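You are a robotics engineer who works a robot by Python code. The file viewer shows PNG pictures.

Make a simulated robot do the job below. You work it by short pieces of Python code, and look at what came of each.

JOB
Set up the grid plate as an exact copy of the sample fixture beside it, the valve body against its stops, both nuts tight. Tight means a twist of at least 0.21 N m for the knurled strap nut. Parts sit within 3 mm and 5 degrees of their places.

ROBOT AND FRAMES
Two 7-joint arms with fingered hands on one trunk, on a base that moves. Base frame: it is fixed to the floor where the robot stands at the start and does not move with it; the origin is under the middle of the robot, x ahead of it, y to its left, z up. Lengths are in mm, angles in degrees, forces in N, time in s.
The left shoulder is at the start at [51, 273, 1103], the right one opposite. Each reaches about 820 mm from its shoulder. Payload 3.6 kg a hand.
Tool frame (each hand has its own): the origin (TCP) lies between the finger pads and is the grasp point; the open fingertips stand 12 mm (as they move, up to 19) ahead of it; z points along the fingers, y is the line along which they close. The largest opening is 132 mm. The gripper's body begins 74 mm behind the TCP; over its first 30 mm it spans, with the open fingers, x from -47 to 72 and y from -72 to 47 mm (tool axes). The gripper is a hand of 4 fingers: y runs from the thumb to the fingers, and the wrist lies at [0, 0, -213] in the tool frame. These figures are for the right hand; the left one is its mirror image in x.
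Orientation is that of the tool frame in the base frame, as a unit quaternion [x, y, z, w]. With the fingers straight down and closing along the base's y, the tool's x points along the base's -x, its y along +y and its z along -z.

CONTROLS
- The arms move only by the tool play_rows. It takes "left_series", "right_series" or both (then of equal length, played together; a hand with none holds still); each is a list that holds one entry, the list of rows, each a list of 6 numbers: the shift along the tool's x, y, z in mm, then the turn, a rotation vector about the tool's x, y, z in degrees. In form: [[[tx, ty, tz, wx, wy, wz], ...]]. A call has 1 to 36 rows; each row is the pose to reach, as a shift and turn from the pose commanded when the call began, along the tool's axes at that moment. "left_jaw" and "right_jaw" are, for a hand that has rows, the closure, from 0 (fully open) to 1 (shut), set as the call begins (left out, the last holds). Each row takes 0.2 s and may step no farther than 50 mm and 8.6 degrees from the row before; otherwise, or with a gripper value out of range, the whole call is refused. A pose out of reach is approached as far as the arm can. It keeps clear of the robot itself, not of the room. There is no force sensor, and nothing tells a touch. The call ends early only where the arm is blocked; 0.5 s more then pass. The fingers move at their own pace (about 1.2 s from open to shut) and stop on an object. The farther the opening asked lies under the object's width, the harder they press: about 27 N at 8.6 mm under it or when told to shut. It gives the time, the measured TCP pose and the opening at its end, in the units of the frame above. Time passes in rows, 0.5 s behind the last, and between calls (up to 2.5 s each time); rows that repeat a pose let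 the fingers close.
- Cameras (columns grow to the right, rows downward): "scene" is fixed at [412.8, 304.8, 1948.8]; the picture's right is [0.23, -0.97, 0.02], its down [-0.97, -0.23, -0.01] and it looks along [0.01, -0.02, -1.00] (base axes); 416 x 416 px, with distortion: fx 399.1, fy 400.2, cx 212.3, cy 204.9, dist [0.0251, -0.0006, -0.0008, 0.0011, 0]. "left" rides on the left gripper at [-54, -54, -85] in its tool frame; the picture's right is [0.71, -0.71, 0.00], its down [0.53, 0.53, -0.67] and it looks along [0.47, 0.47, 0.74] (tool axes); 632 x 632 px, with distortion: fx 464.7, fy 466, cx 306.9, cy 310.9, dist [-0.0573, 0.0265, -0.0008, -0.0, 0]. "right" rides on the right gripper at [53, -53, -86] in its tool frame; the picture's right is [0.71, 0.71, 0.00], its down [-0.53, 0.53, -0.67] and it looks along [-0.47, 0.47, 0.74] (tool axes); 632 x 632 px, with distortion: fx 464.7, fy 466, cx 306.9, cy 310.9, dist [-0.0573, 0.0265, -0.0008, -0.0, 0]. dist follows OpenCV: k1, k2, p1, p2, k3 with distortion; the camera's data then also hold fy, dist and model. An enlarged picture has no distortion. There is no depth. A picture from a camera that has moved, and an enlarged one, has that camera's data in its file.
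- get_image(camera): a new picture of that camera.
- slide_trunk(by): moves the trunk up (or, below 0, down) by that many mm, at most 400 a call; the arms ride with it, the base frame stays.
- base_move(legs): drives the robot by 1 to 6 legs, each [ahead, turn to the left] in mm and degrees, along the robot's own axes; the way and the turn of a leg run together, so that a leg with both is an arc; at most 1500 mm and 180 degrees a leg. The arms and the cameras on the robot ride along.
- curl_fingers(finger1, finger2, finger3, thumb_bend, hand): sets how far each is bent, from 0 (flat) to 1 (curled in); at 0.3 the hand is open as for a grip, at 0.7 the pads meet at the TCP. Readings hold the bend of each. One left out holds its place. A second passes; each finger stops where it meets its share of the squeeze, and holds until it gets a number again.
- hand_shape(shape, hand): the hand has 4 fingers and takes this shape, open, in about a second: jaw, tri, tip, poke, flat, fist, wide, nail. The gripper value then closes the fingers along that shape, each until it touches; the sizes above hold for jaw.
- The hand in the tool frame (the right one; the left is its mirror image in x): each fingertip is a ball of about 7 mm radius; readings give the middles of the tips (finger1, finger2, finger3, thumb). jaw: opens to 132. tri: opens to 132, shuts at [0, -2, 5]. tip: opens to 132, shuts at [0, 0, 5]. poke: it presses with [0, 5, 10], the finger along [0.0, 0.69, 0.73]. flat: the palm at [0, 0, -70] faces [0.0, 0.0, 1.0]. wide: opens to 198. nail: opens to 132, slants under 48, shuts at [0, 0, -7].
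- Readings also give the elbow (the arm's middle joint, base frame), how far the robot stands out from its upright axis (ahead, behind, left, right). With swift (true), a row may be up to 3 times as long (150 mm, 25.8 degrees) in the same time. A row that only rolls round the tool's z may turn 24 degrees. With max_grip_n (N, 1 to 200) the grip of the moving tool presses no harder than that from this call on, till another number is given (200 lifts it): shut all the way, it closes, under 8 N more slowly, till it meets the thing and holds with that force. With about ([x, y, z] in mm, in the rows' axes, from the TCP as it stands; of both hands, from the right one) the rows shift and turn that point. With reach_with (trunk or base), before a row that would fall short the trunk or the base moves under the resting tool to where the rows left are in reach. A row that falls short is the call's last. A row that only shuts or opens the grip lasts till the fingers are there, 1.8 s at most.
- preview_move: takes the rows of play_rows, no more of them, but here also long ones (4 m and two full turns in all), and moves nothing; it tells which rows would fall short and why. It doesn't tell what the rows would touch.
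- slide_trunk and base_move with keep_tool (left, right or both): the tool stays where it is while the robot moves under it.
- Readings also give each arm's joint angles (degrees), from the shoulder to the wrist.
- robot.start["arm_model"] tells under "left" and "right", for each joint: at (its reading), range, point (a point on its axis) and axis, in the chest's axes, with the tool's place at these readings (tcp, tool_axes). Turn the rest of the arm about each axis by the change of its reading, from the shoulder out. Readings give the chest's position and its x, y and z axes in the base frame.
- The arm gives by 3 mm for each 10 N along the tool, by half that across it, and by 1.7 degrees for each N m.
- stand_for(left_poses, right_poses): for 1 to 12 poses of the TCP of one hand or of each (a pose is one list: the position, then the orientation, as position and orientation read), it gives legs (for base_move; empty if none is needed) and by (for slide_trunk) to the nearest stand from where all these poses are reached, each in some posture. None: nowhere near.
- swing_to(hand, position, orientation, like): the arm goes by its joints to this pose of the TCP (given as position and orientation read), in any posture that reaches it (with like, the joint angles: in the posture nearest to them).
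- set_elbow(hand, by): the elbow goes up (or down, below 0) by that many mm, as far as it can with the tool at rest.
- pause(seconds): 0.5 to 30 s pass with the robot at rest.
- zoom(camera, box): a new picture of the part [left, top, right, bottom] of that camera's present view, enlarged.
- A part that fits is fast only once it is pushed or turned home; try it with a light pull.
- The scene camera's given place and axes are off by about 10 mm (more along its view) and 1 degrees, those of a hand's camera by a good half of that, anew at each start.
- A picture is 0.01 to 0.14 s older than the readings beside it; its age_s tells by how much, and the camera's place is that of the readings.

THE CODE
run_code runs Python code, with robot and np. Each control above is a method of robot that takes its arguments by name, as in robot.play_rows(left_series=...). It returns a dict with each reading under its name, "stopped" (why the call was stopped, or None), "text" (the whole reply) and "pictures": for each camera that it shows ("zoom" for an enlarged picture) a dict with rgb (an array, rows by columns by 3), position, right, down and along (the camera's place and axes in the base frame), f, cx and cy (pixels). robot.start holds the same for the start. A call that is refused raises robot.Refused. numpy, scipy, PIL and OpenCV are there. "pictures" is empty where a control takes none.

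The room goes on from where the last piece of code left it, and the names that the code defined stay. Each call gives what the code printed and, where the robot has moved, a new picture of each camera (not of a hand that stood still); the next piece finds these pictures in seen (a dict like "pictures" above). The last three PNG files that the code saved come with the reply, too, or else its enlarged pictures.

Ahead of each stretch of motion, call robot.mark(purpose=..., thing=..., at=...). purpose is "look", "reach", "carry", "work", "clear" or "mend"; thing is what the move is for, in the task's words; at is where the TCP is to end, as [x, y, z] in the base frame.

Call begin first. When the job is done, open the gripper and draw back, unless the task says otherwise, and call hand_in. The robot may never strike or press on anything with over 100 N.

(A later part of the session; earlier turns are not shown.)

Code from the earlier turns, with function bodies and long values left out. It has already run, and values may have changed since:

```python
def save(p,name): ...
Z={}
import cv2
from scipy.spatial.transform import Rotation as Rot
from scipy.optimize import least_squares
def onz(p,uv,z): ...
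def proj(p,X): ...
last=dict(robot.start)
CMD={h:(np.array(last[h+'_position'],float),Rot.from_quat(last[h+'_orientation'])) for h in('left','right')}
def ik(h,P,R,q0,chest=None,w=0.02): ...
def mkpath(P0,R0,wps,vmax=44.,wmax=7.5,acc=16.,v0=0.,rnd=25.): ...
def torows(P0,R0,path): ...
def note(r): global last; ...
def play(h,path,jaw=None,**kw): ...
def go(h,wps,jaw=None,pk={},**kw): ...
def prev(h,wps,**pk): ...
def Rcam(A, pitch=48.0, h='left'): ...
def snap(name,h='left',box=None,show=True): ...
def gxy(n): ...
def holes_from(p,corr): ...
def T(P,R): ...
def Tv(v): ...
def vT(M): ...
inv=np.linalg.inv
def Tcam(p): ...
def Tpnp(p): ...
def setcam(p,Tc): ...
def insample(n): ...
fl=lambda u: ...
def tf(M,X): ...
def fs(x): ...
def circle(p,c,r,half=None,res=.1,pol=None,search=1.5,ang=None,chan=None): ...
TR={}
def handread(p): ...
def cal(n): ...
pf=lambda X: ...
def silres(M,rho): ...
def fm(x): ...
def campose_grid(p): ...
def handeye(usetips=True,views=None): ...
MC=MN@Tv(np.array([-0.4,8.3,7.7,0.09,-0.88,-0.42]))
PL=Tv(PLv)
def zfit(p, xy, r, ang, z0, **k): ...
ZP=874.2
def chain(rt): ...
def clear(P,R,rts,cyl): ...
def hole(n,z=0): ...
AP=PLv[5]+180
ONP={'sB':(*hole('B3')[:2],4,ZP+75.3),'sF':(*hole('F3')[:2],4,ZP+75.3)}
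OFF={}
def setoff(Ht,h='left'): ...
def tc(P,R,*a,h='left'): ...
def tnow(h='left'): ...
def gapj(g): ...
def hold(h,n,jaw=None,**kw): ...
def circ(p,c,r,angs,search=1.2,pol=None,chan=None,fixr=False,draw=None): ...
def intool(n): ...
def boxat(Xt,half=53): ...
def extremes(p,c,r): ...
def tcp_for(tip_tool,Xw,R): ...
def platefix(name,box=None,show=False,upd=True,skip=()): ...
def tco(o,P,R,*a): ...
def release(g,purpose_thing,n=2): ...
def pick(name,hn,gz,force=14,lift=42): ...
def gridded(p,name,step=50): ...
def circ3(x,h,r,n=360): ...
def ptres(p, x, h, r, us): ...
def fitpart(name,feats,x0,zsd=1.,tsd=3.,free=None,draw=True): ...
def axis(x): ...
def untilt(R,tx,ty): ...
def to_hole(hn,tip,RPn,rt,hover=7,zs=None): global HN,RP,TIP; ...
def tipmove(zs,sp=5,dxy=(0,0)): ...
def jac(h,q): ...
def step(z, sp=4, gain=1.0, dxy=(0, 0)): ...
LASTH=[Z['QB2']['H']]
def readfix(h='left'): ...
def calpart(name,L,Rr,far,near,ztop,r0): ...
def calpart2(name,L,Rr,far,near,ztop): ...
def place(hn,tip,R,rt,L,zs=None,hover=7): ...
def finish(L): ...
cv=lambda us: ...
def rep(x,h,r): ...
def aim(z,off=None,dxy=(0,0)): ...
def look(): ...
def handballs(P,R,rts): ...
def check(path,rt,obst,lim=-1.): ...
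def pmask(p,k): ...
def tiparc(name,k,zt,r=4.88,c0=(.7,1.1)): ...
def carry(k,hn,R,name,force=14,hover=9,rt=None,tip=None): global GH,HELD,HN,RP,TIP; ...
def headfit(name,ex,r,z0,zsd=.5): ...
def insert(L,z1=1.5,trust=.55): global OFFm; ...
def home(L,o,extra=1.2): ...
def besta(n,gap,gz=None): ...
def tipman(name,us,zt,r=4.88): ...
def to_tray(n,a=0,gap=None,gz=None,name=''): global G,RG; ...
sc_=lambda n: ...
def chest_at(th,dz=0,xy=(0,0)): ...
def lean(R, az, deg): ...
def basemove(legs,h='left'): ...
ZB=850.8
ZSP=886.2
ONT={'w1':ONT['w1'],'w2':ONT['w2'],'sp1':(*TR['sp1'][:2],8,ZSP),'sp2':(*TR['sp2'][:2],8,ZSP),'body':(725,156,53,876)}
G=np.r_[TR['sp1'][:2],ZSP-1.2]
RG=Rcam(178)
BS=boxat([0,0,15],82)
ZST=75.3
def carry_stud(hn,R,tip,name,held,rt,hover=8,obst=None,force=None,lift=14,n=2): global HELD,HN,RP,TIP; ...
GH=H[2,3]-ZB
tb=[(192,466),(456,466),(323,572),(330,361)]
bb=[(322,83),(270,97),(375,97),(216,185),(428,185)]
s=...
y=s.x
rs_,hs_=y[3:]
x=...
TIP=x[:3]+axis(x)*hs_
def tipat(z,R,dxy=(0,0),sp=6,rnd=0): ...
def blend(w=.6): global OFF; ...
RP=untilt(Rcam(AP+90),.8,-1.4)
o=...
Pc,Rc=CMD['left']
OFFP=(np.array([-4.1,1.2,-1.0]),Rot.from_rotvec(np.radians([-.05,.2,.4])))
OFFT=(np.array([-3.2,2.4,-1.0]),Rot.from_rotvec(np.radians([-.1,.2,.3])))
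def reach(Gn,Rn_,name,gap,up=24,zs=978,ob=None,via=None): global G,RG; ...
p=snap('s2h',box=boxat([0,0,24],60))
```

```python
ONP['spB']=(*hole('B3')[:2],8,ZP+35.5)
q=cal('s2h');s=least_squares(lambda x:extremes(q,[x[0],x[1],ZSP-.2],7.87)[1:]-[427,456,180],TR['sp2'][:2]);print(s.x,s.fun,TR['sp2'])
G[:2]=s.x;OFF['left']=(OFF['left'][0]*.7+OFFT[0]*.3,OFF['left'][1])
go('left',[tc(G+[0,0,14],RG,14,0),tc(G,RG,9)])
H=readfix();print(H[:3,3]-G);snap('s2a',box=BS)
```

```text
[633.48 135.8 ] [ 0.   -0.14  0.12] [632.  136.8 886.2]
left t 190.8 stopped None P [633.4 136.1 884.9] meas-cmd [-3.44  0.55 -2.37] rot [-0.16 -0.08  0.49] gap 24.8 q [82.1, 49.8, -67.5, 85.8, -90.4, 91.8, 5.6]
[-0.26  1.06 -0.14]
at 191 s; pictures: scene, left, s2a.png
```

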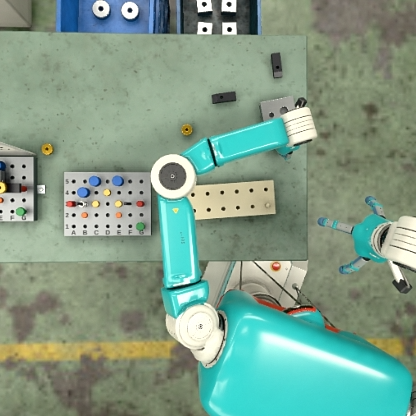

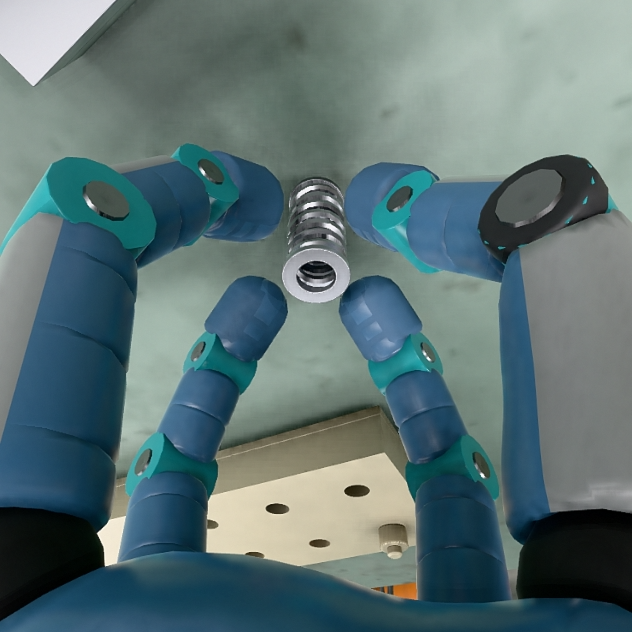

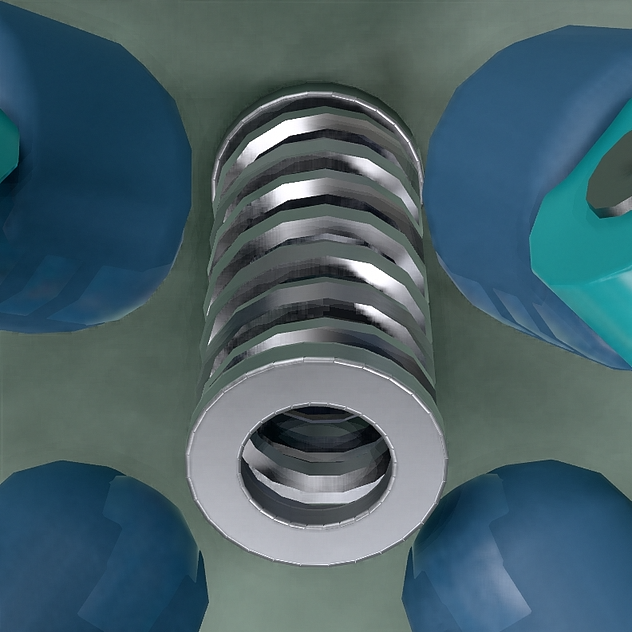

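```python
setoff(H);GH=H[2,3]-ZB
carry_stud('F3',Rcam(AP+90),[0,0,GH],'spring',[[0,0,z,8] for z in(6,13,20,27)],13,force=9,hover=9)
snap('s2b',box=BS)
```

```text
offset [-3.63  1.31 -2.41] [-0.08 -0.12  0.42]
left t 192.1 stopped None P [633.4 136.1 884.8] meas-cmd [-3.44  0.55 -2.47] rot [-0.16 -0.08  0.49] gap 9.0 q [82.1, 49.8, -67.5, 85.8, -90.4, 91.8, 5.6]
clearance [13.6, 20.9, 32.4, 46.5, 70.1, 93.0, 121.8, 130.6, 101.4, 83.3, 80.3, 68.3, 39.7, 19.6, 15.7, 6.7] (6.7, 'sF')
left t 196.5 stopped None P [382.7 489.  993.4] meas-cmd [-5.12  1.21 -0.16] rot [-0.19 -0.01  0.18] gap 8.6 q [72.9, 136.0, -69.7, 125.0, -63.7, 83.7, -16.7]
PF3 ['A1', 'C2', 'C4', 'D3', 'F4', 'G2', 'G4'] rms 0.9 vs read [-0.65 -1.28 -0.71 -0.02 -0.   -0.05] sd [0.1  0.05 0.05]
offset [-3.94  1.09 -0.65] [-0.1  -0.01  0.33]
finger centre -0.6499999999999995 1.3500000000000005
at 196 s; pictures: scene, left, s2b.png
```

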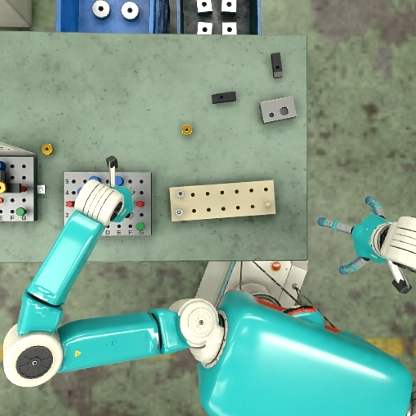

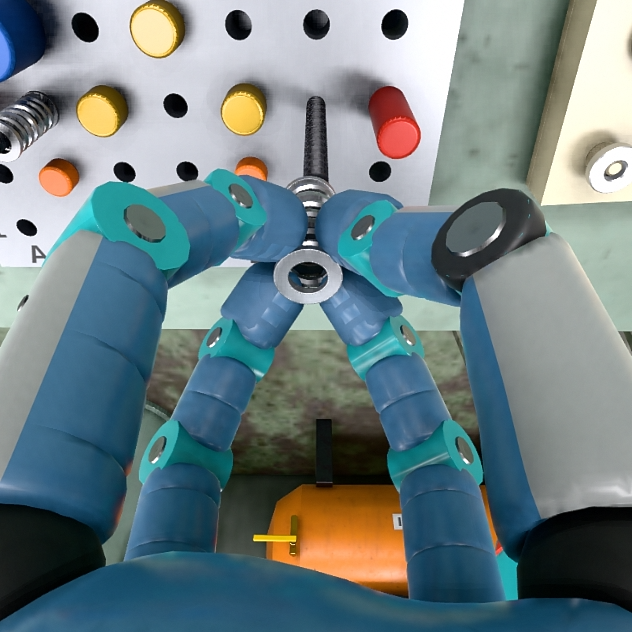

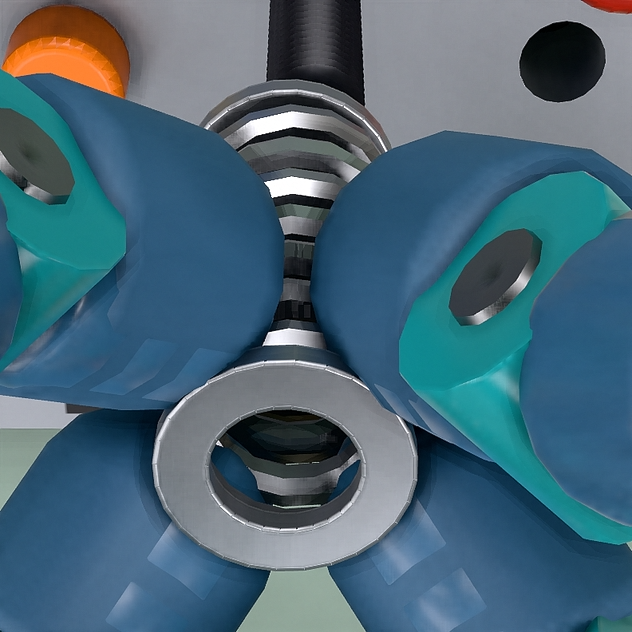

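```python
x=fitpart('s2b',[(0,rs_,[(152,465),(418,465),(285,571),(288,360)]),(hs_,rs_+.05,[(290,79),(240,89),(340,91),(199,126),(378,122),(391,150)])],[0,0,GH-hs_-.3,0,0],zsd=.5)
TIP=x[:3]+axis(x)*hs_;print(TIP,'off stud top',tf(inv(PL),tf(LASTH[0],TIP))-gxy(HN)-[0,0,ZST],'axis',PL[:3,:3].T@LASTH[0][:3,:3]@axis(x))
RP=untilt(Rcam(AP+90),x[3]*.8,x[4]*.8);blend(.6)
go('left',[tipat(ZST+2,RP,sp=5),tipat(ZST-4,RP,sp=3.5)]);o=look()
if o[2]<ZST-2.5:
    go('left',[tipat(8,RP,-.4*o[:2],sp=18),tipat(-.3,RP,-.4*o[:2],sp=6)]);o=look()
snap('s2c',box=BS)
```

```text
s2b pose [-1.25  1.28 -1.25 -0.11 -0.38] rms 0.61 sd [0.15 0.16 0.28 0.16 0.16]
[-1.48  1.35 33.47] off stud top [-1.8   0.34  9.94] axis [-0.    0.01 -1.  ]
left t 197.5 stopped None P [384.2 486.8 978.4] meas-cmd [-3.94  0.74 -1.23] rot [0.03 0.46 0.42] gap 8.6 q [71.9, 135.2, -71.1, 125.9, -64.7, 81.6, -15.9]
QF3 ['C4', 'D3', 'E4', 'F4', 'G4'] rms 0.69 vs read [ 0.   -1.37 -0.25 -0.05 -0.03  0.04] sd [0.15 0.15 0.09]
   tip off hole [ 0.96  0.39 71.24] offset [-3.21  0.17 -0.72]
left t 199.2 stopped None P [383.3 486.5 908.8] meas-cmd [-4.6   0.1   0.77] rot [0.04 0.21 0.36] gap 9.5 q [66.3, 132.6, -80.1, 129.4, -72.4, 67.7, -14.1]
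QF3 ['E4', 'F4', 'G4'] rms 1.04 vs read [-0.18 -0.63  0.04  0.   -0.   -0.  ] sd [0.06 0.06 0.07]
   tip off hole [-0.33 -0.26  0.93] offset [-4.03  0.98  0.58]
at 199 s; pictures: scene, left, s2c.png
```

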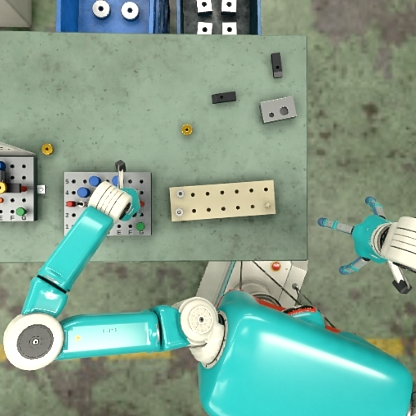

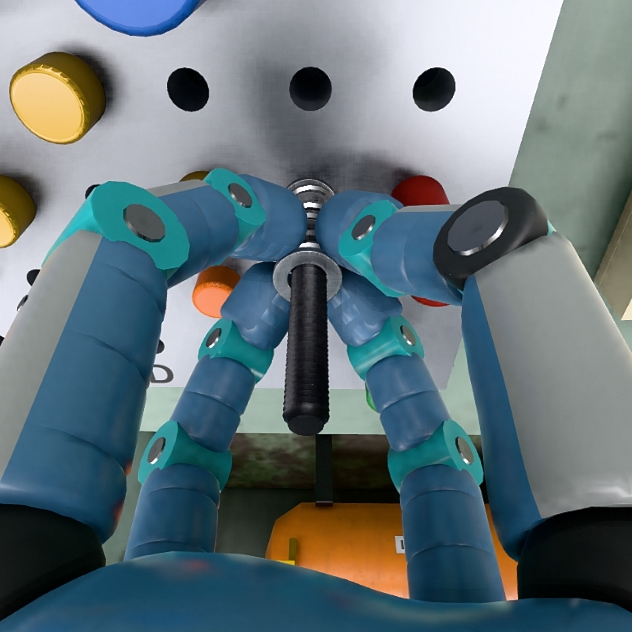

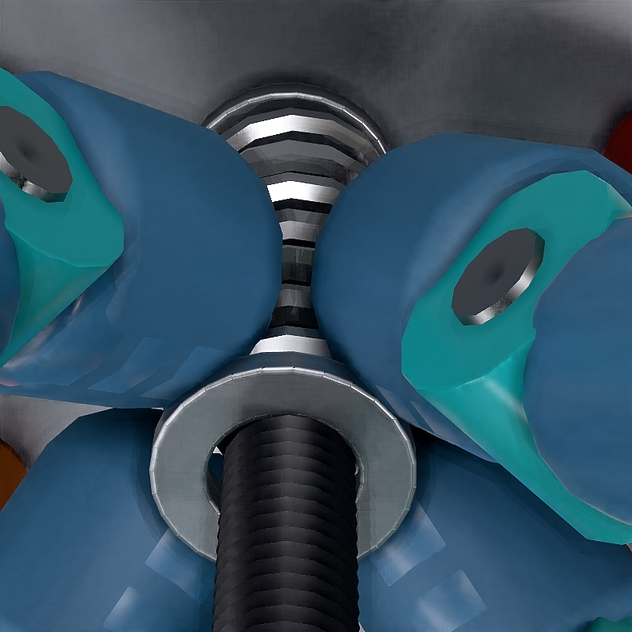

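```python
ONP['spF']=(*hole('F3')[:2],8,ZP+35.5)
OFF['left']=(np.array([-4.0,1.0,-.8]),OFF['left'][1])
release(24,'spring on stud F3',n=3)
Pn,Rn=tnow()
BC=np.array([725.3,155.7]);BAZ=114.6
robot.mark(purpose='reach',thing='valve body',at=[float(BC[0]),float(BC[1]),ZB+19.])
wp=[tc(np.r_[Pn[:2],982],Rn,None,14),tc([560,330,985],Rcam(130),None,60),tco(OFFT,np.r_[BC,925],Rcam(BAZ-45))]
path=mkpath(*CMD['left'],wp);check(path,18.5,{**ONP,**ONT});prev('left',wp);play('left',path)
r=note(robot.curl_fingers(finger1=0.,finger3=0.,finger2=.47,thumb_bend=.47,hand='left'));print(r['left_fingertips'],r['left_bend'],r['left_finger_gap'],r['left_shape'],r['time'])
p=snap('bh',show=False);H=handread(p);setoff(H)
```

```text
left t 200.7 stopped None P [383.3 488.2 906.2] meas-cmd [-4.6   1.8  -1.83] rot [-0.02  0.31  0.26] gap 23.0 q [66.2, 132.5, -80.3, 129.4, -72.6, 67.6, -14.0]
clearance [2.6, 6.6, 5.7, 18.5, 23.1, 41.2, 63.0, 88.8, 96.3, 101.1, 110.5, 123.2, 127.7, 113.1, 94.6, 72.1, 56.3, 48.7, 41.8, 37.3, 35.4] (2.6, 'spF')
21 rows; every row is in reach
left fingertips at the last pose, as now bent (base frame): [[733.0, 139.0, 920.0], [743.0, 163.0, 920.0], [718.0, 173.0, 919.0], [708.0, 148.0, 919.0]]
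left t 205.5 stopped None P [726.1 154.9 924.2] meas-cmd [-2.4  1.6 -1.8] rot [-0.1   0.2   0.04] gap 23.0 q [90.0, 39.1, -68.2, 50.3, -90.6, 95.4, -118.1]
[[-34.2, 0.0, 7.7], [-0.5, 28.9, 6.5], [35.4, 0.0, 9.1], [-0.5, -40.1, 6.4]] [0.52, 0.56, 0.51, 0.5] 38.2 fingers 206.7
offset [-2.33  1.56 -1.9 ] [-0.04  0.18  0.18]
at 207 s; pictures: scene, left
```

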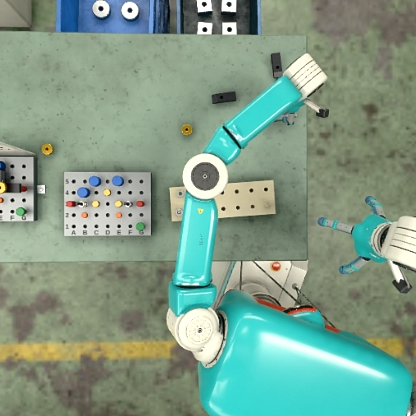

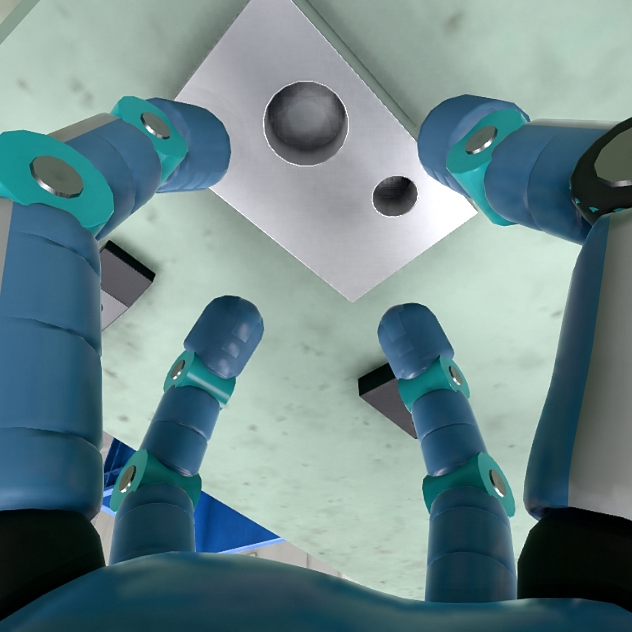

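```python
r=note(robot.pause(seconds=1));print(r['left_fingertips'],r['left_bend'],r['left_finger_gap'],r['left_shape'],r['time'])
```

```text
[[-54.8, -0.5, 9.1], [-0.6, 40.0, 5.8], [55.9, 0.2, 9.3], [0.0, -43.7, 5.8]] [0.4, 0.49, 0.39, 0.48] 56.0 fingers 207.7
at 208 s; pictures: scene, left
```

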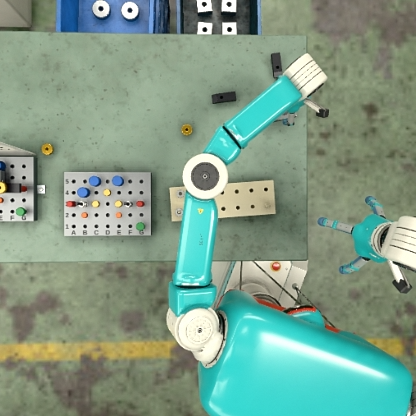

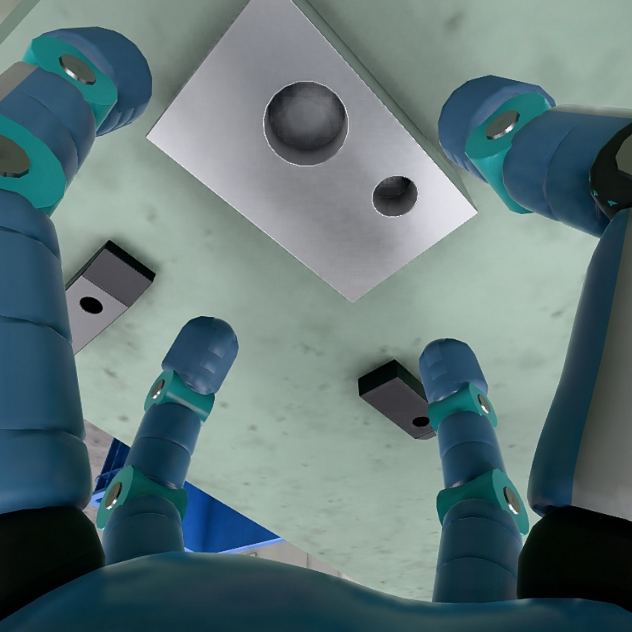

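```python
p=snap('bh',show=False);H=handread(p);q=cal(p)
cs=np.array([onz(q,u,875.8) for u in[(146,137),(353,301.5),(477,211)]]);print(cs,np.linalg.norm(cs[1]-cs[0]),np.linalg.norm(cs[2]-cs[1]))
BC=(cs[0]+cs[2])[:2]/2;BAZ=np.degrees(np.arctan2(*(cs[1]-cs[0])[1::-1]));print(BC,BAZ)
G=np.r_[BC,ZB+19.5];RG=Rcam(BAZ-45)
go('left',[tc(np.r_[BC,897],RG,8)],max_grip_n=200);print(last['left_fingertips'],last['left_bend'])
```

```text
[[768.32 125.03 875.8 ]
 [730.15 206.47 875.8 ]
 [681.14 183.23 875.8 ]] 89.93600599671842 54.24597786243958
[724.73 154.13] 115.11385826862377
left t 209.0 stopped None P [724.2 153.3 896.8] meas-cmd [-2.86  0.73 -2.1 ] rot [0.11 0.21 0.07] gap 93.7 q [87.4, 39.0, -68.8, 52.1, -91.3, 92.9, -116.4]
[[-97.9, -0.4, -11.0], [-0.1, 45.0, 5.3], [97.6, 0.2, -11.0], [0.0, -43.7, 5.8]] [0.0, 0.47, 0.05, 0.47]
at 209 s; pictures: scene, left
```

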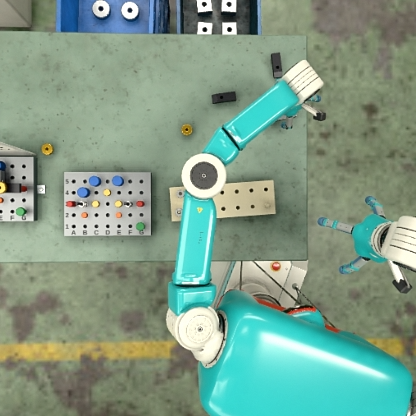

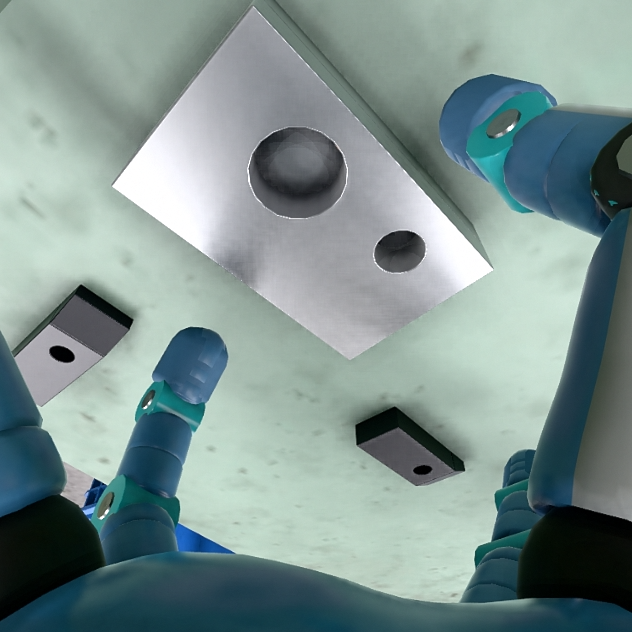

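```python
ZB=849.3
p=snap('bh2',show=False);H=handread(p);q=cal(p)
cs=np.array([onz(q,u,ZB+25) for u in[(112,186),(351,359.5),(493,269),(254,5)]]);print(cs,[np.linalg.norm(cs[i]-cs[i-1]).round(1) for i in range(4)])
BC=cs.mean(0)[:2];BAZ=np.degrees(np.arctan2(*(cs[1]-cs[0]+cs[2]-cs[3])[1::-1]));print(BC,BAZ);setoff(H)
G=np.r_[BC,ZB+19.5];RG=Rcam(BAZ-45)
go('left',[tc(G+[0,0,14],RG,14,0),tc(G,RG,9)]);print(last['left_fingertips'])
H=readfix();setoff(H);print(H[:3,3]-G)
snap('b0',show=False)
r=note(robot.curl_fingers(finger2=.7,thumb_bend=.7,hand='left'));print(r['left_fingertips'],r['left_bend'],r['left_finger_gap'],r['time'])
```

```text
[[769.79 125.76 874.3 ]
 [731.01 208.81 874.3 ]
 [681.15 185.38 874.3 ]
 [719.21 102.45 874.3 ]] [np.float64(55.7), np.float64(91.7), np.float64(55.1), np.float64(91.2)]
[725.29 155.6 ] 114.83931629703231
offset [-2.85  0.85 -1.44] [0.04 0.23 0.07]
left t 210.2 stopped None P [728.4 156.7 868.5] meas-cmd [ 0.26  1.95 -1.74] rot [0.19 0.27 0.23] gap 91.2 q [85.0, 38.3, -69.5, 51.5, -92.2, 90.1, -117.1]
[[-95.2, 0.8, -9.1], [-0.1, 45.0, 5.3], [97.6, 0.2, -11.0], [0.0, -43.7, 5.8]]
offset [-0.05  0.87 -1.51] [0.08 0.22 0.23]
[ 2.8   0.02 -0.08]
[[-95.2, 0.8, -9.1], [-0.3, 42.2, 12.3], [97.6, 0.2, -11.0], [-0.1, -22.8, 12.0]] [0.07, 0.47, 0.05, 0.69] 85.2 211.5
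at 211 s; pictures: scene, left
```

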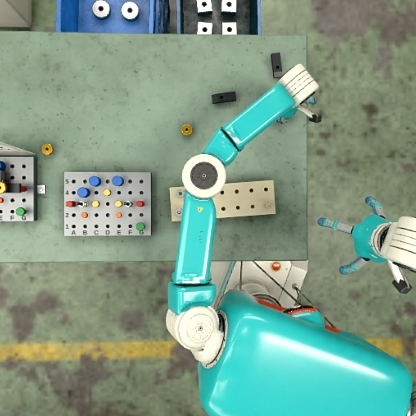

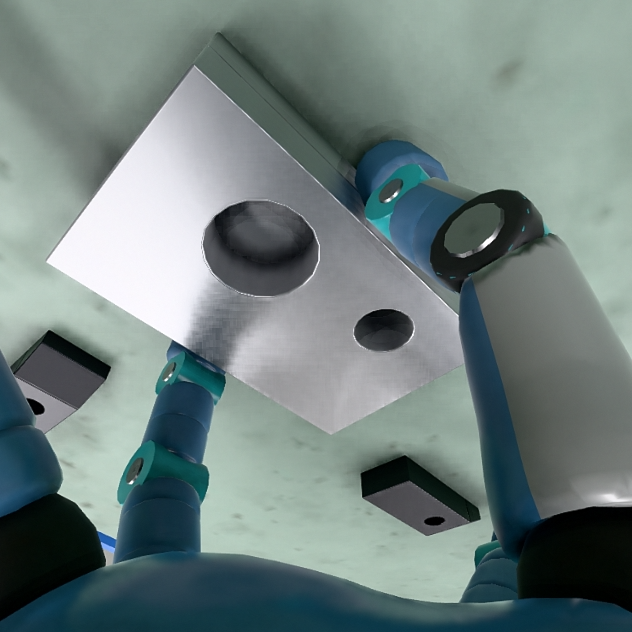

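```python
robot.mark(purpose='carry',thing='valve body onto the pads',at=[float(v) for v in tf(PL,[-1,19,31.5])])
Pc,Rc=CMD['left'];go('left',[(Pc+[0,0,30],Rc,9)]);print(last['left_fingertips'],last['left_bend'])
p=snap('b1',show=False)
snap('b1z',box=[20,20,480,480])
```

```text
left t 212.8 stopped None P [726.1 156.7 899.5] meas-cmd [-2.04  1.95 -0.74] rot [0.16 0.43 0.23] gap 85.2 q [87.7, 39.2, -68.8, 51.6, -91.1, 93.1, -117.1]
[[-95.2, 0.8, -9.1], [-0.1, 41.0, 12.6], [97.6, 0.2, -11.0], [-0.1, -22.8, 12.0]] [0.07, 0.47, 0.05, 0.68]
at 213 s; pictures: scene, left, b1z.png
```

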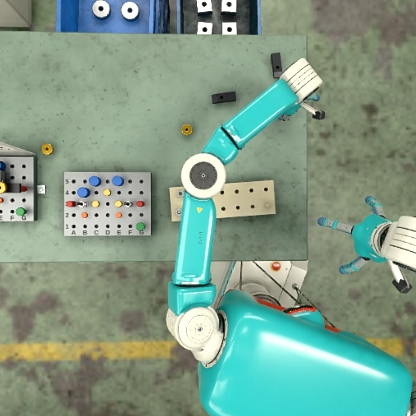

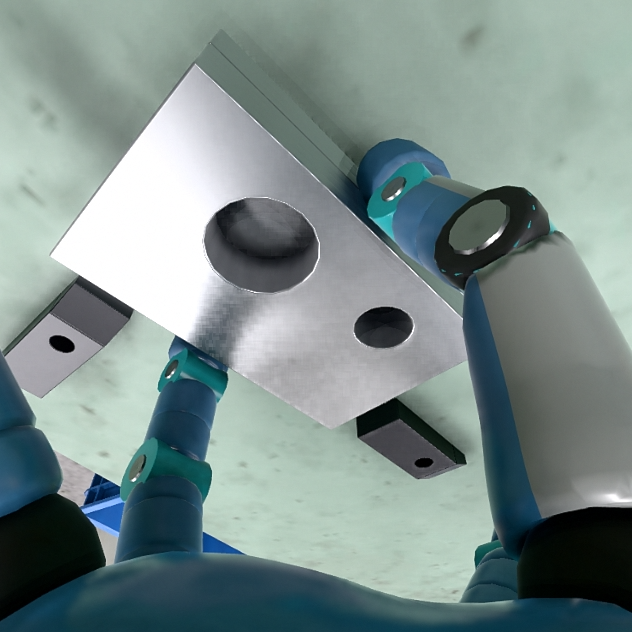

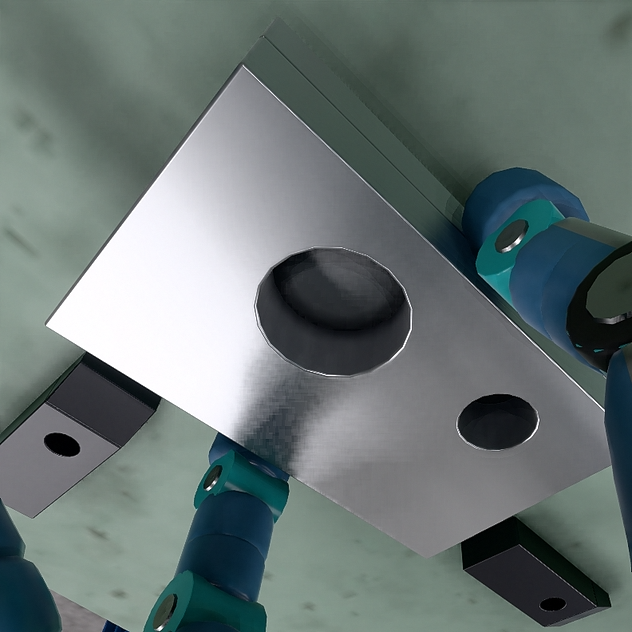

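```python
BX,BY=45.6,27.65
def fitbody(p,pts_,edges,x0):
    def f(x):
        M=Tv(x0)@Tv(x);e=[]
        for X,u in pts_:e+=list(proj(p,tf(M,X))[0]-u)
        for (A,B),u in edges:
            a,b=proj(p,tf(M,[A,B]));t=(b-a)/np.linalg.norm(b-a);w=np.array(u)-a;e.append(w[0]*t[1]-w[1]*t[0])
        return np.array(e)
    s=least_squares(f,np.zeros(6));print('body fit res',s.fun);return Tv(x0)@Tv(s.x)
c00,c01,c10,c11=[-BX,-BY,0],[-BX,BY,0],[BX,-BY,0],[BX,BY,0]
x0=np.array([0,9,-5.5,180,0,0.])
TB=fitbody(intool('b1z'),[(c01,(243,65)),(c00,(45,325)),(c10,(428,559)),([-BX,BY,-25],(276,17))],[((c01,c11),(604,410)),((c10,c11),(611,467))],x0)
print(TB[:3,3],vT(inv(Tv(x0))@TB))
def bodygoal(dx=0,dy=0,dz=0): return PL@Tv(np.array([-46.5+BX+dx,46.5-BY+dy,37+dz,0,0,0]))@inv(TB)
def PR(M): return M[:3,3].copy(),Rot.from_matrix(M[:3,:3])
def chainpts(tip):
    r,z=tip
    if r>85:J=np.array([[r+1,z,8.7],[86,-26,9],[70,-49,10.5],[34.4,-77,12]])
    else:
        c=chain(r);c[:8,1]+=(z-5);c[8:16,1]+=np.linspace(z-5,(z-5)*.4,8);return c
    return np.vstack([np.linspace(J[i],J[i+1],8) for i in range(3)])
def _hb(P,R,rts):
    if np.isscalar(rts):rts=[(rts,5)]*4
    B=[]
    for d,rt in zip([(-1,0),(0,1),(1,0),(0,-1)],rts):
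        c=chainpts(rt);B.append(np.c_[c[:,0]*d[0],c[:,0]*d[1],c[:,1],c[:,2]])
    B.append([[-50,-50,-95,22],[0,0,-100,30]])
    B=np.vstack(B);return np.c_[R.apply(B[:,:3])+P,B[:,3]]
def tipsnow(): 
    t=np.array(last['left_fingertips']);return [(np.hypot(a[0],a[1]),a[2]) for a in t]
for d in[(0,0,0),(2.5,-2.5,0),(2.5,-2.5,20)]:
    P,R=PR(bodygoal(*d));print(d,tf(inv(PL),P),sorted([clear(P,R,tipsnow(),{k:v}) for k,v in ONP.items()])[:5])
print(ik('left',*PR(bodygoal()),np.array([74,136,-92,117,-72,71,16.])))
```

```text
body fit res [-1.48 -0.21  0.01  1.26 -0.56  0.39  2.53 -0.28 -0.1  -1.14]
[-0.67  9.77 -3.16] [-0.67 -0.77 -2.34  1.54 -0.27 -0.08]
(0, 0, 0) [-0.26 28.53 33.57] [(7.4, 'C5'), (7.9, 'D4'), (8.1, 'E5'), (13.5, 'A3'), (14.6, 'G3')]
(2.5, -2.5, 0) [ 2.24 26.03 33.57] [(5.8, 'E5'), (5.9, 'D4'), (10.0, 'C5'), (10.7, 'A3'), (13.1, 'G3')]
(2.5, -2.5, 20) [ 2.24 26.03 53.57] [(13.5, 'E5'), (16.6, 'C5'), (21.5, 'sB'), (22.5, 'D4'), (23.3, 'A3')]
(array([ 74.52, 129.92, -89.88, 115.11, -72.38,  72.61,  18.94]), np.float64(0.0006952685857877201), np.float64(0.00012732830913089006))
at 213 s; pictures: none, as the robot has not moved
```

```python
Pn,Rn=tnow();Ph,Rh=PR(bodygoal(2.5,-2,32));Pt,_=PR(bodygoal(2.5,-2,84))
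A0=BAZ-45;A1=AP+135
def Ryaw(R,a): return Rot.from_euler('z',a,degrees=True)*R
wp=[tc(Pn+[-30,25,60],Ryaw(Rn,12),None,40),tc([560,390,995],Ryaw(Rn,90),None,60),tco(OFFP,Pt+[45,-10,0],Ryaw(Rh,-12),None,30),tco(OFFP,Pt,Rh,None,10),tco(OFFP,Ph,Rh,16)]
HELD=[[*tf(TB,[x,y,-12.5]),12.8] for x in np.linspace(-33,33,5) for y in(-15,0,15)]+[[*tf(TB,[x,y,-20]),5] for x in(-41,41) for y in(-23,-8,8,23)]
path=mkpath(*CMD['left'],wp);check(path,tipsnow(),{**ONP,'w1':ONT['w1']});print(len(path))
print(robot.preview_move(left_series=[torows(*CMD['left'],path[:36])])['text'])
play('left',path);OFF['left']=OFFP;HELD=[]
print(last['left_fingertips'])
H=platefix('Pbody')
snap('b2z',box=[20,20,480,480])
```

```text
clearance [287.8, 271.9, 251.6, 230.1, 209.8, 191.7, 175.9, 162.4, 151.3, 142.5, 135.9, 131.5, 128.3, 125.4, 111.4, 98.9, 87.5, 72.7, 60.0, 48.6, 39.1, 32.3, 24.1, 21.9, 15.2, 7.6, 7.6, 7.6] (7.6, 'sF')
28
every row is in reach
left fingertips at the last pose, as now bent (base frame): [[374.0, 643.0, 949.0], [355.0, 541.0, 928.0], [418.0, 456.0, 950.0], [418.0, 556.0, 927.0]]
left t 218.7 stopped None P [395.7 551.1 939.3] meas-cmd [-4.74  1.01 -1.47] rot [-0.06  0.18  0.33] gap 85.1 q [66.3, 132.2, -78.8, 115.0, -67.3, 74.9, 17.4]
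[[-95.2, 0.8, -9.1], [-0.1, 41.0, 12.6], [97.6, 0.2, -11.0], [-0.1, -22.8, 12.0]]
Pbody ['B1', 'D5'] rms 0.02 vs read [ 1.24 -1.54  0.08  0.01  0.01 -0.04] sd [0.17 0.11 0.2 ]
offset [-2.88  0.86 -1.9 ] [0.02 0.14 0.27]
at 219 s; pictures: scene, left, b2z.png
```

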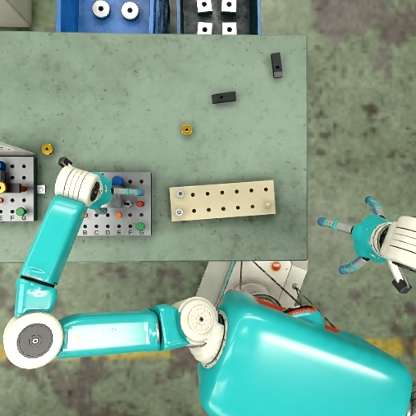

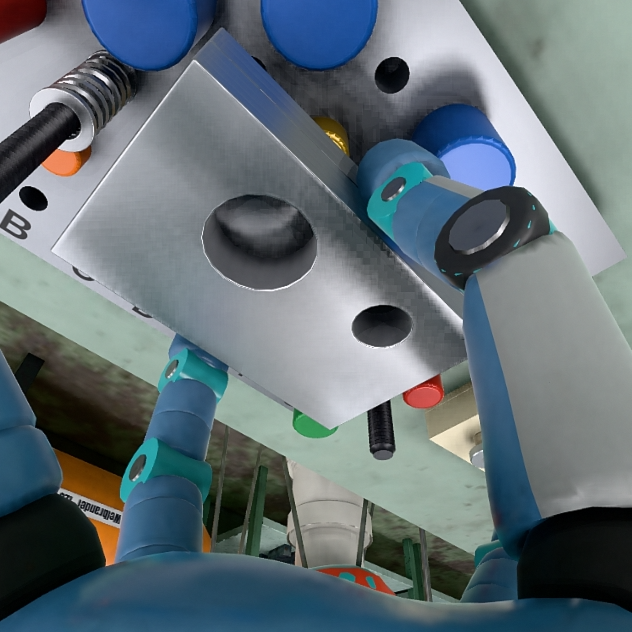

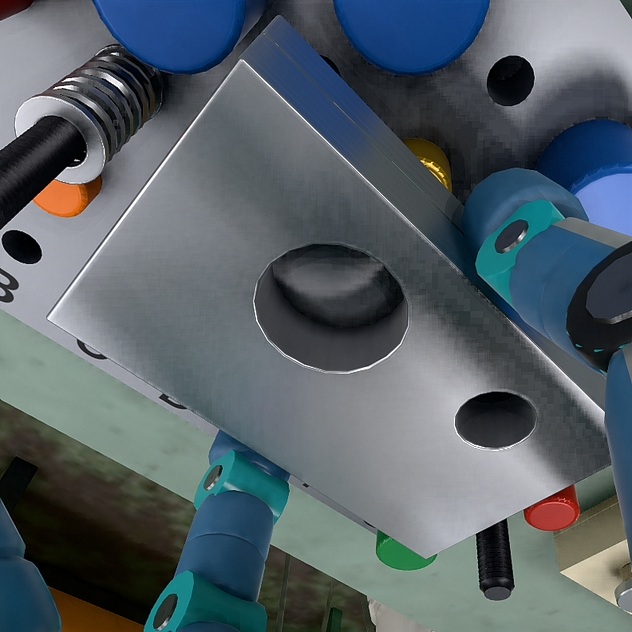

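```python
TB=fitbody(intool('b2z'),[(c01,(242,60)),(c00,(47,319)),(c10,(428,558)),([-BX,BY,-25],(280,15))],[((c01,c11),(604,412)),((c10,c11),(611,466))],x0)
def bodynow(H): 
    v=vT(inv(PL)@H@TB);print('body vs goal',v-[-46.5+BX,46.5-BY,37,0,0,0])
bodynow(H);blend(.6)
go('left',[tc(*PR(bodygoal(2.2,-2,10)),12,0),tc(*PR(bodygoal(2.2,-2,0.2)),5)])
H=platefix('Pbody2',upd=False);H=handread(Z['Pbody2']) if H is None else H
bodynow(H);print(H[:3,3]-CMD['left'][0]);snap('b3z',box=[20,20,480,480])
```

```text
body fit res [-0.77  0.27  0.46  0.62 -1.58  0.51  1.   -0.39 -1.11 -0.23]
body vs goal [ 2.78 -0.93 30.47  0.54 -0.88 -0.12]
left t 219.8 stopped None P [394.8 550.6 907.8] meas-cmd [-4.91  0.28 -2.6 ] rot [-0.17  0.43  0.14] gap 85.1 q [66.4, 130.1, -83.4, 116.0, -70.6, 71.2, 19.1]
Pbody2 ['C1', 'D1', 'F1'] rms 0.13 vs read [ 0.76 -1.51 -0.47 -0.   -0.02 -0.1 ] sd [0.13 0.13 0.2 ]
body vs goal [ 2.12 -1.81  0.58 -0.25 -0.06 -0.05]
[-3.21  1.1  -1.56]
at 220 s; pictures: scene, left, b3z.png
```

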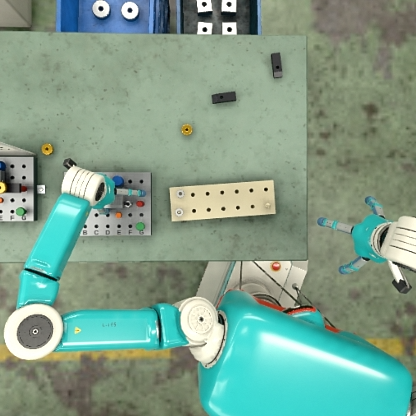

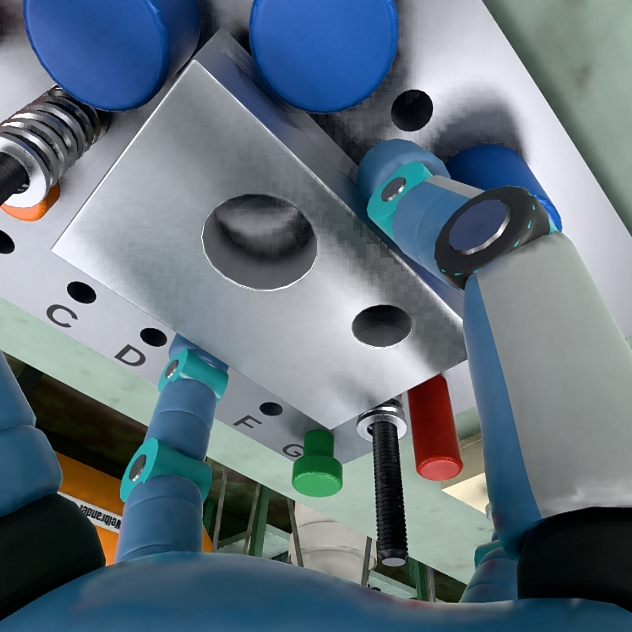

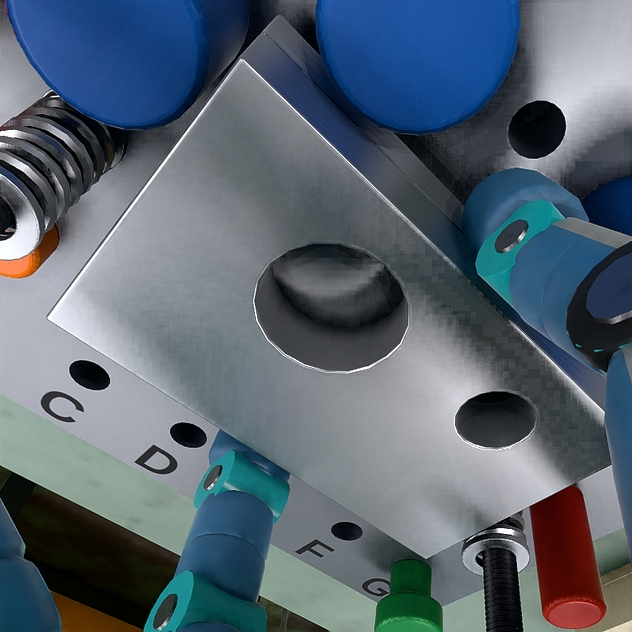

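```python
setoff(H)
robot.mark(purpose='work',thing='valve body against its stops',at=[float(v) for v in PR(bodygoal())[0]])
go('left',[tc(*PR(bodygoal(.8,.6,-.4)),2.5,0),tc(*PR(bodygoal(-1.3,1.3,-1.2)),2)])
H=platefix('Pbody3',upd=False);H=handread(Z['Pbody3']) if H is None else H
bodynow(H);print(PL[:3,:3].T@(H[:3,3]-tnow()[0]),last['left_fingertips']);snap('b4z',box=[20,20,480,480])
```

```text
offset [-3.21  1.1  -1.56] [-0.09  0.37  0.23]
left t 220.6 stopped None P [396.8 553.  907.7] meas-cmd [-5.17 -1.38 -0.96] rot [-0.07  0.2   0.09] gap 85.1 q [66.3, 130.1, -83.7, 115.5, -70.7, 70.5, 18.6]
Pbody3 ['C1', 'D1', 'F1'] rms 0.65 vs read [-0.09 -1.92 -0.31  0.   -0.1   0.04] sd [0.16 0.15 0.21]
body vs goal [ 0.03  0.99 -0.03  0.2   0.05 -0.17]
[ 1.36 -0.3   1.2 ] [[-95.2, 0.8, -9.1], [-0.1, 41.0, 12.6], [97.6, 0.2, -11.0], [-0.1, -22.8, 12.0]]
at 221 s; pictures: scene, b4z.png
```

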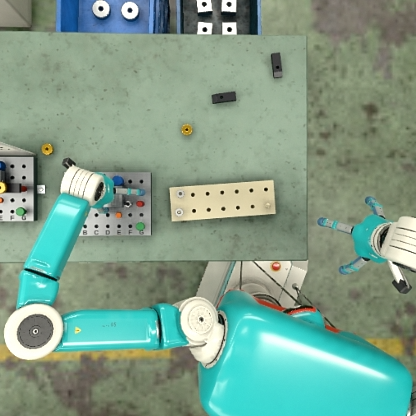

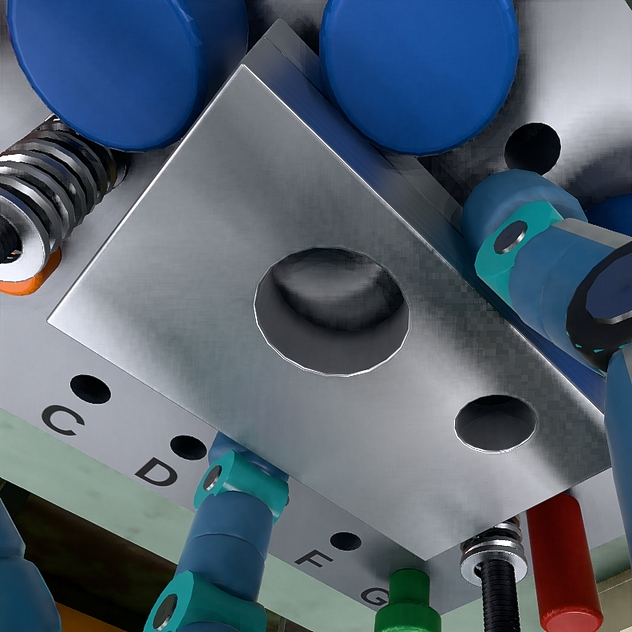

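```python
TB=fitbody(intool('b4z'),[(c01,(243,65)),(c00,(47,323)),(c10,(427,561)),([-BX,BY,-25],(280,18))],[((c01,c11),(604,415)),((c10,c11),(611,469))],x0)
bodynow(H)
q=setcam(Z['b4z'],inv(PL)@H@MC)
for n in('B4','C5'):print(n,extremes(q,gxy(n)+[0,0,24.72],13.48))
print([onz(q,u,37) for u in[(243,65),(47,323),(427,561),(604,415)]])
snap('b4a',box=[130,10,330,210])
```

```text
body fit res [-0.83  0.09 -0.17  0.42 -0.86  0.04  1.3   0.15 -0.86 -0.2 ]
body vs goal [ 0.37  0.76  0.46  0.12  0.22 -0.3 ]
B4 [  6.16 206.52 154.96 -62.48]
C5 [315.08 514.27 159.05 -62.77]
[array([-45.93,  47.32,  37.  ]), array([-46.31,  -8.3 ,  37.  ]), array([45.29, -8.36, 37.  ]), array([32.48, 46.78, 37.  ])]
at 221 s; pictures: b4a.png
```

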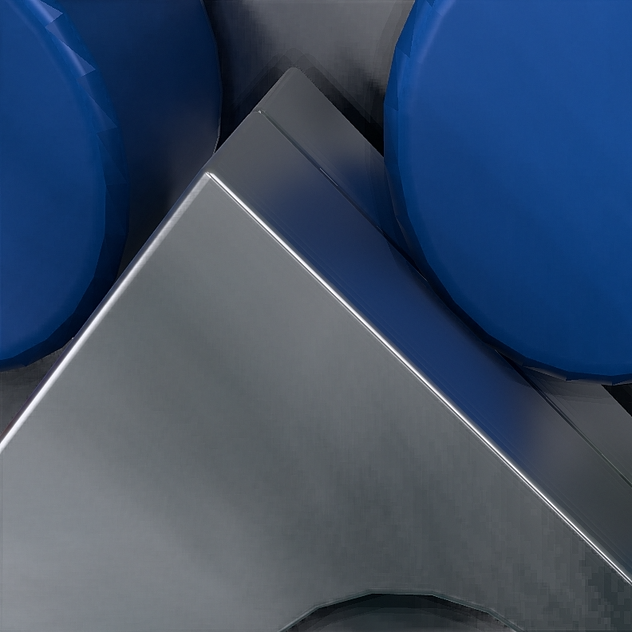

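```python
Pc,Rc=CMD['left'];go('left',[(Pc+PL[:3,:3]@[0,1.1,0],Rc,2)])
H=platefix('Pbody4',upd=False);H=handread(Z['Pbody4']) if H is None else H
bodynow(H);print(PL[:3,:3].T@(H[:3,3]-tnow()[0]))
robot.mark(purpose='clear',thing='valve body',at=[float(v) for v in tnow()[0]+[0,0,75]])
r=note(robot.curl_fingers(finger2=.42,thumb_bend=.55,hand='left'));print(r['left_fingertips'],r['left_bend'],r['time'])
H=platefix('Pbody5',upd=False);H=handread(Z['Pbody5']) if H is None else H
snap('b5z',box=[20,20,480,480])
```

```text
left t 220.8 stopped None P [397.  553.1 907.7] meas-cmd [-6.04 -1.53 -0.96] rot [-0.07  0.2   0.09] gap 85.0 q [66.3, 130.0, -83.7, 115.4, -70.7, 70.5, 18.6]
Pbody4 ['C1', 'D1', 'F1'] rms 0.48 vs read [-0.07 -1.84 -0.33  0.   -0.1   0.04] sd [0.16 0.14 0.21]
body vs goal [ 0.32  0.86  0.44  0.11  0.22 -0.32]
[ 1.32 -1.3   1.17]
[[-95.2, 0.8, -9.1], [-0.5, 54.9, 5.8], [97.6, 0.2, -11.0], [0.2, -32.1, 5.2]] [0.07, 0.41, 0.05, 0.55] 222.1
Pbody5 ['C1', 'E1', 'F1'] rms 0.67 vs read [ 0.13 -1.75  0.8   0.02  0.04 -0.1 ] sd [0.18 0.15 0.22]
at 222 s; pictures: scene, b5z.png
```

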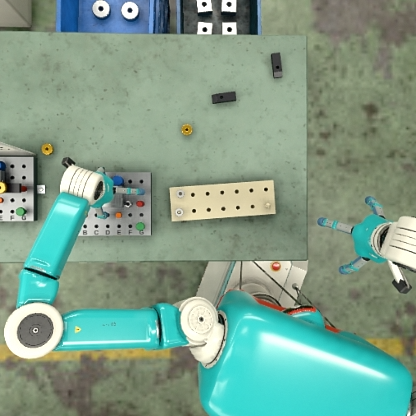

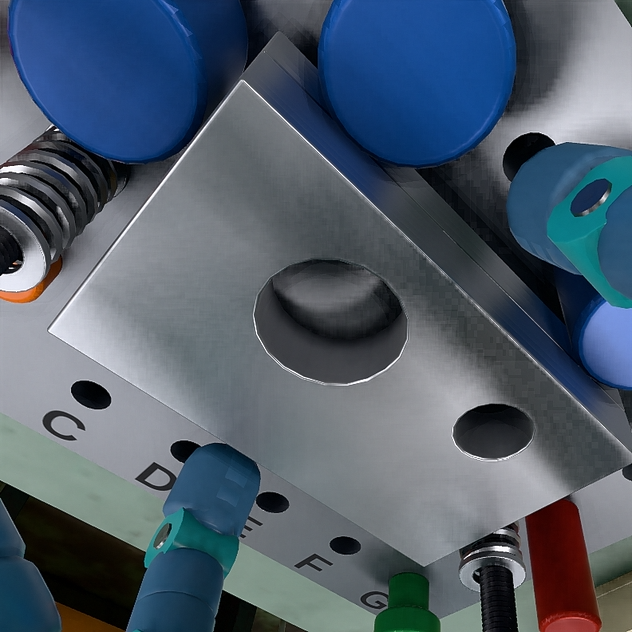

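```python
def bodyobs():
    d={}
    for i,x in enumerate(np.linspace(-36.5,34.7,8)):
        for j,y in enumerate(np.linspace(1.2,36.5,4)):d['body%d%d'%(i,j)]=(*tf(PL,[x,y,0])[:2],10.5,ZP+37)
    for x in(-43,41.3):
        for y in(-5.3,43):d['bodyc%d%d'%(x,y)]=(*tf(PL,[x,y,0])[:2],4.5,ZP+37)
    return d
OFF['left']=(np.array([-3.4,1.0,-1.4]),OFF['left'][1])
SH=np.array([724.1,314.3]);SAZ=110.8
def uaz(a): return np.array([np.cos(np.radians(a)),np.sin(np.radians(a))])
G=np.r_[SH-8*uaz(SAZ),ZB+13.4];RG=Rcam(SAZ+135);Pn,Rn=tnow()
OFFT=(np.array([-2.6,1.3,-1.6]),Rot.from_rotvec(np.radians([0,.2,.25])))
robot.mark(purpose='reach',thing='first strap',at=[float(v) for v in G])
wp=[tc(np.r_[Pn[:2],980],Rn,None,20),tco(OFFT,G+[-30,22,95],RG,None,50),tco(OFFT,G+[0,0,36],RG,28)]
path=mkpath(*CMD['left'],wp);check(path,tipsnow(),{**ONP,'w1':ONT['w1']});prev('left',wp);play('left',path)
ONP.update(bodyobs())
r=note(robot.hand_shape(shape='tip',hand='left'));print(r['left_fingertips'],r['left_finger_gap'],r['time'])
p=snap('t1h',show=False);H=handread(p);setoff(H)
p=snap('sBody','scene',box=[72,164,142,234],show=False);save(cv2.resize(p['rgb'],None,fx=2,fy=2,interpolation=cv2.INTER_CUBIC),'sBody.png')
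```

```text
clearance [7.6, 17.5, 38.3, 20.5, 17.3, 37.0, 75.3, 98.3, 123.0, 154.5, 189.6, 222.4, 242.1, 254.6, 264.2] (7.6, 'C5')
15 rows; every row is in reach
left fingertips at the last pose, as now bent (base frame): [[692.0, 396.0, 908.0], [674.0, 288.0, 893.0], [760.0, 217.0, 910.0], [756.0, 319.0, 894.0]]
left t 225.6 stopped None P [726.8 308.6 897.9] meas-cmd [-2.74  3.08 -2.4 ] rot [-0.07  0.11  0.23] gap 86.2 q [81.7, 55.9, -67.8, 55.8, -89.3, 92.1, 45.5]
[[-95.8, -0.3, -10.5], [-0.5, 71.6, 4.6], [96.1, -0.2, -8.5], [0.3, -72.4, 6.1]] 126.9 226.5
offset [-2.65  2.7  -3.66] [-0.03  0.19  0.29]
at 226 s; pictures: scene, left, sBody.png
```

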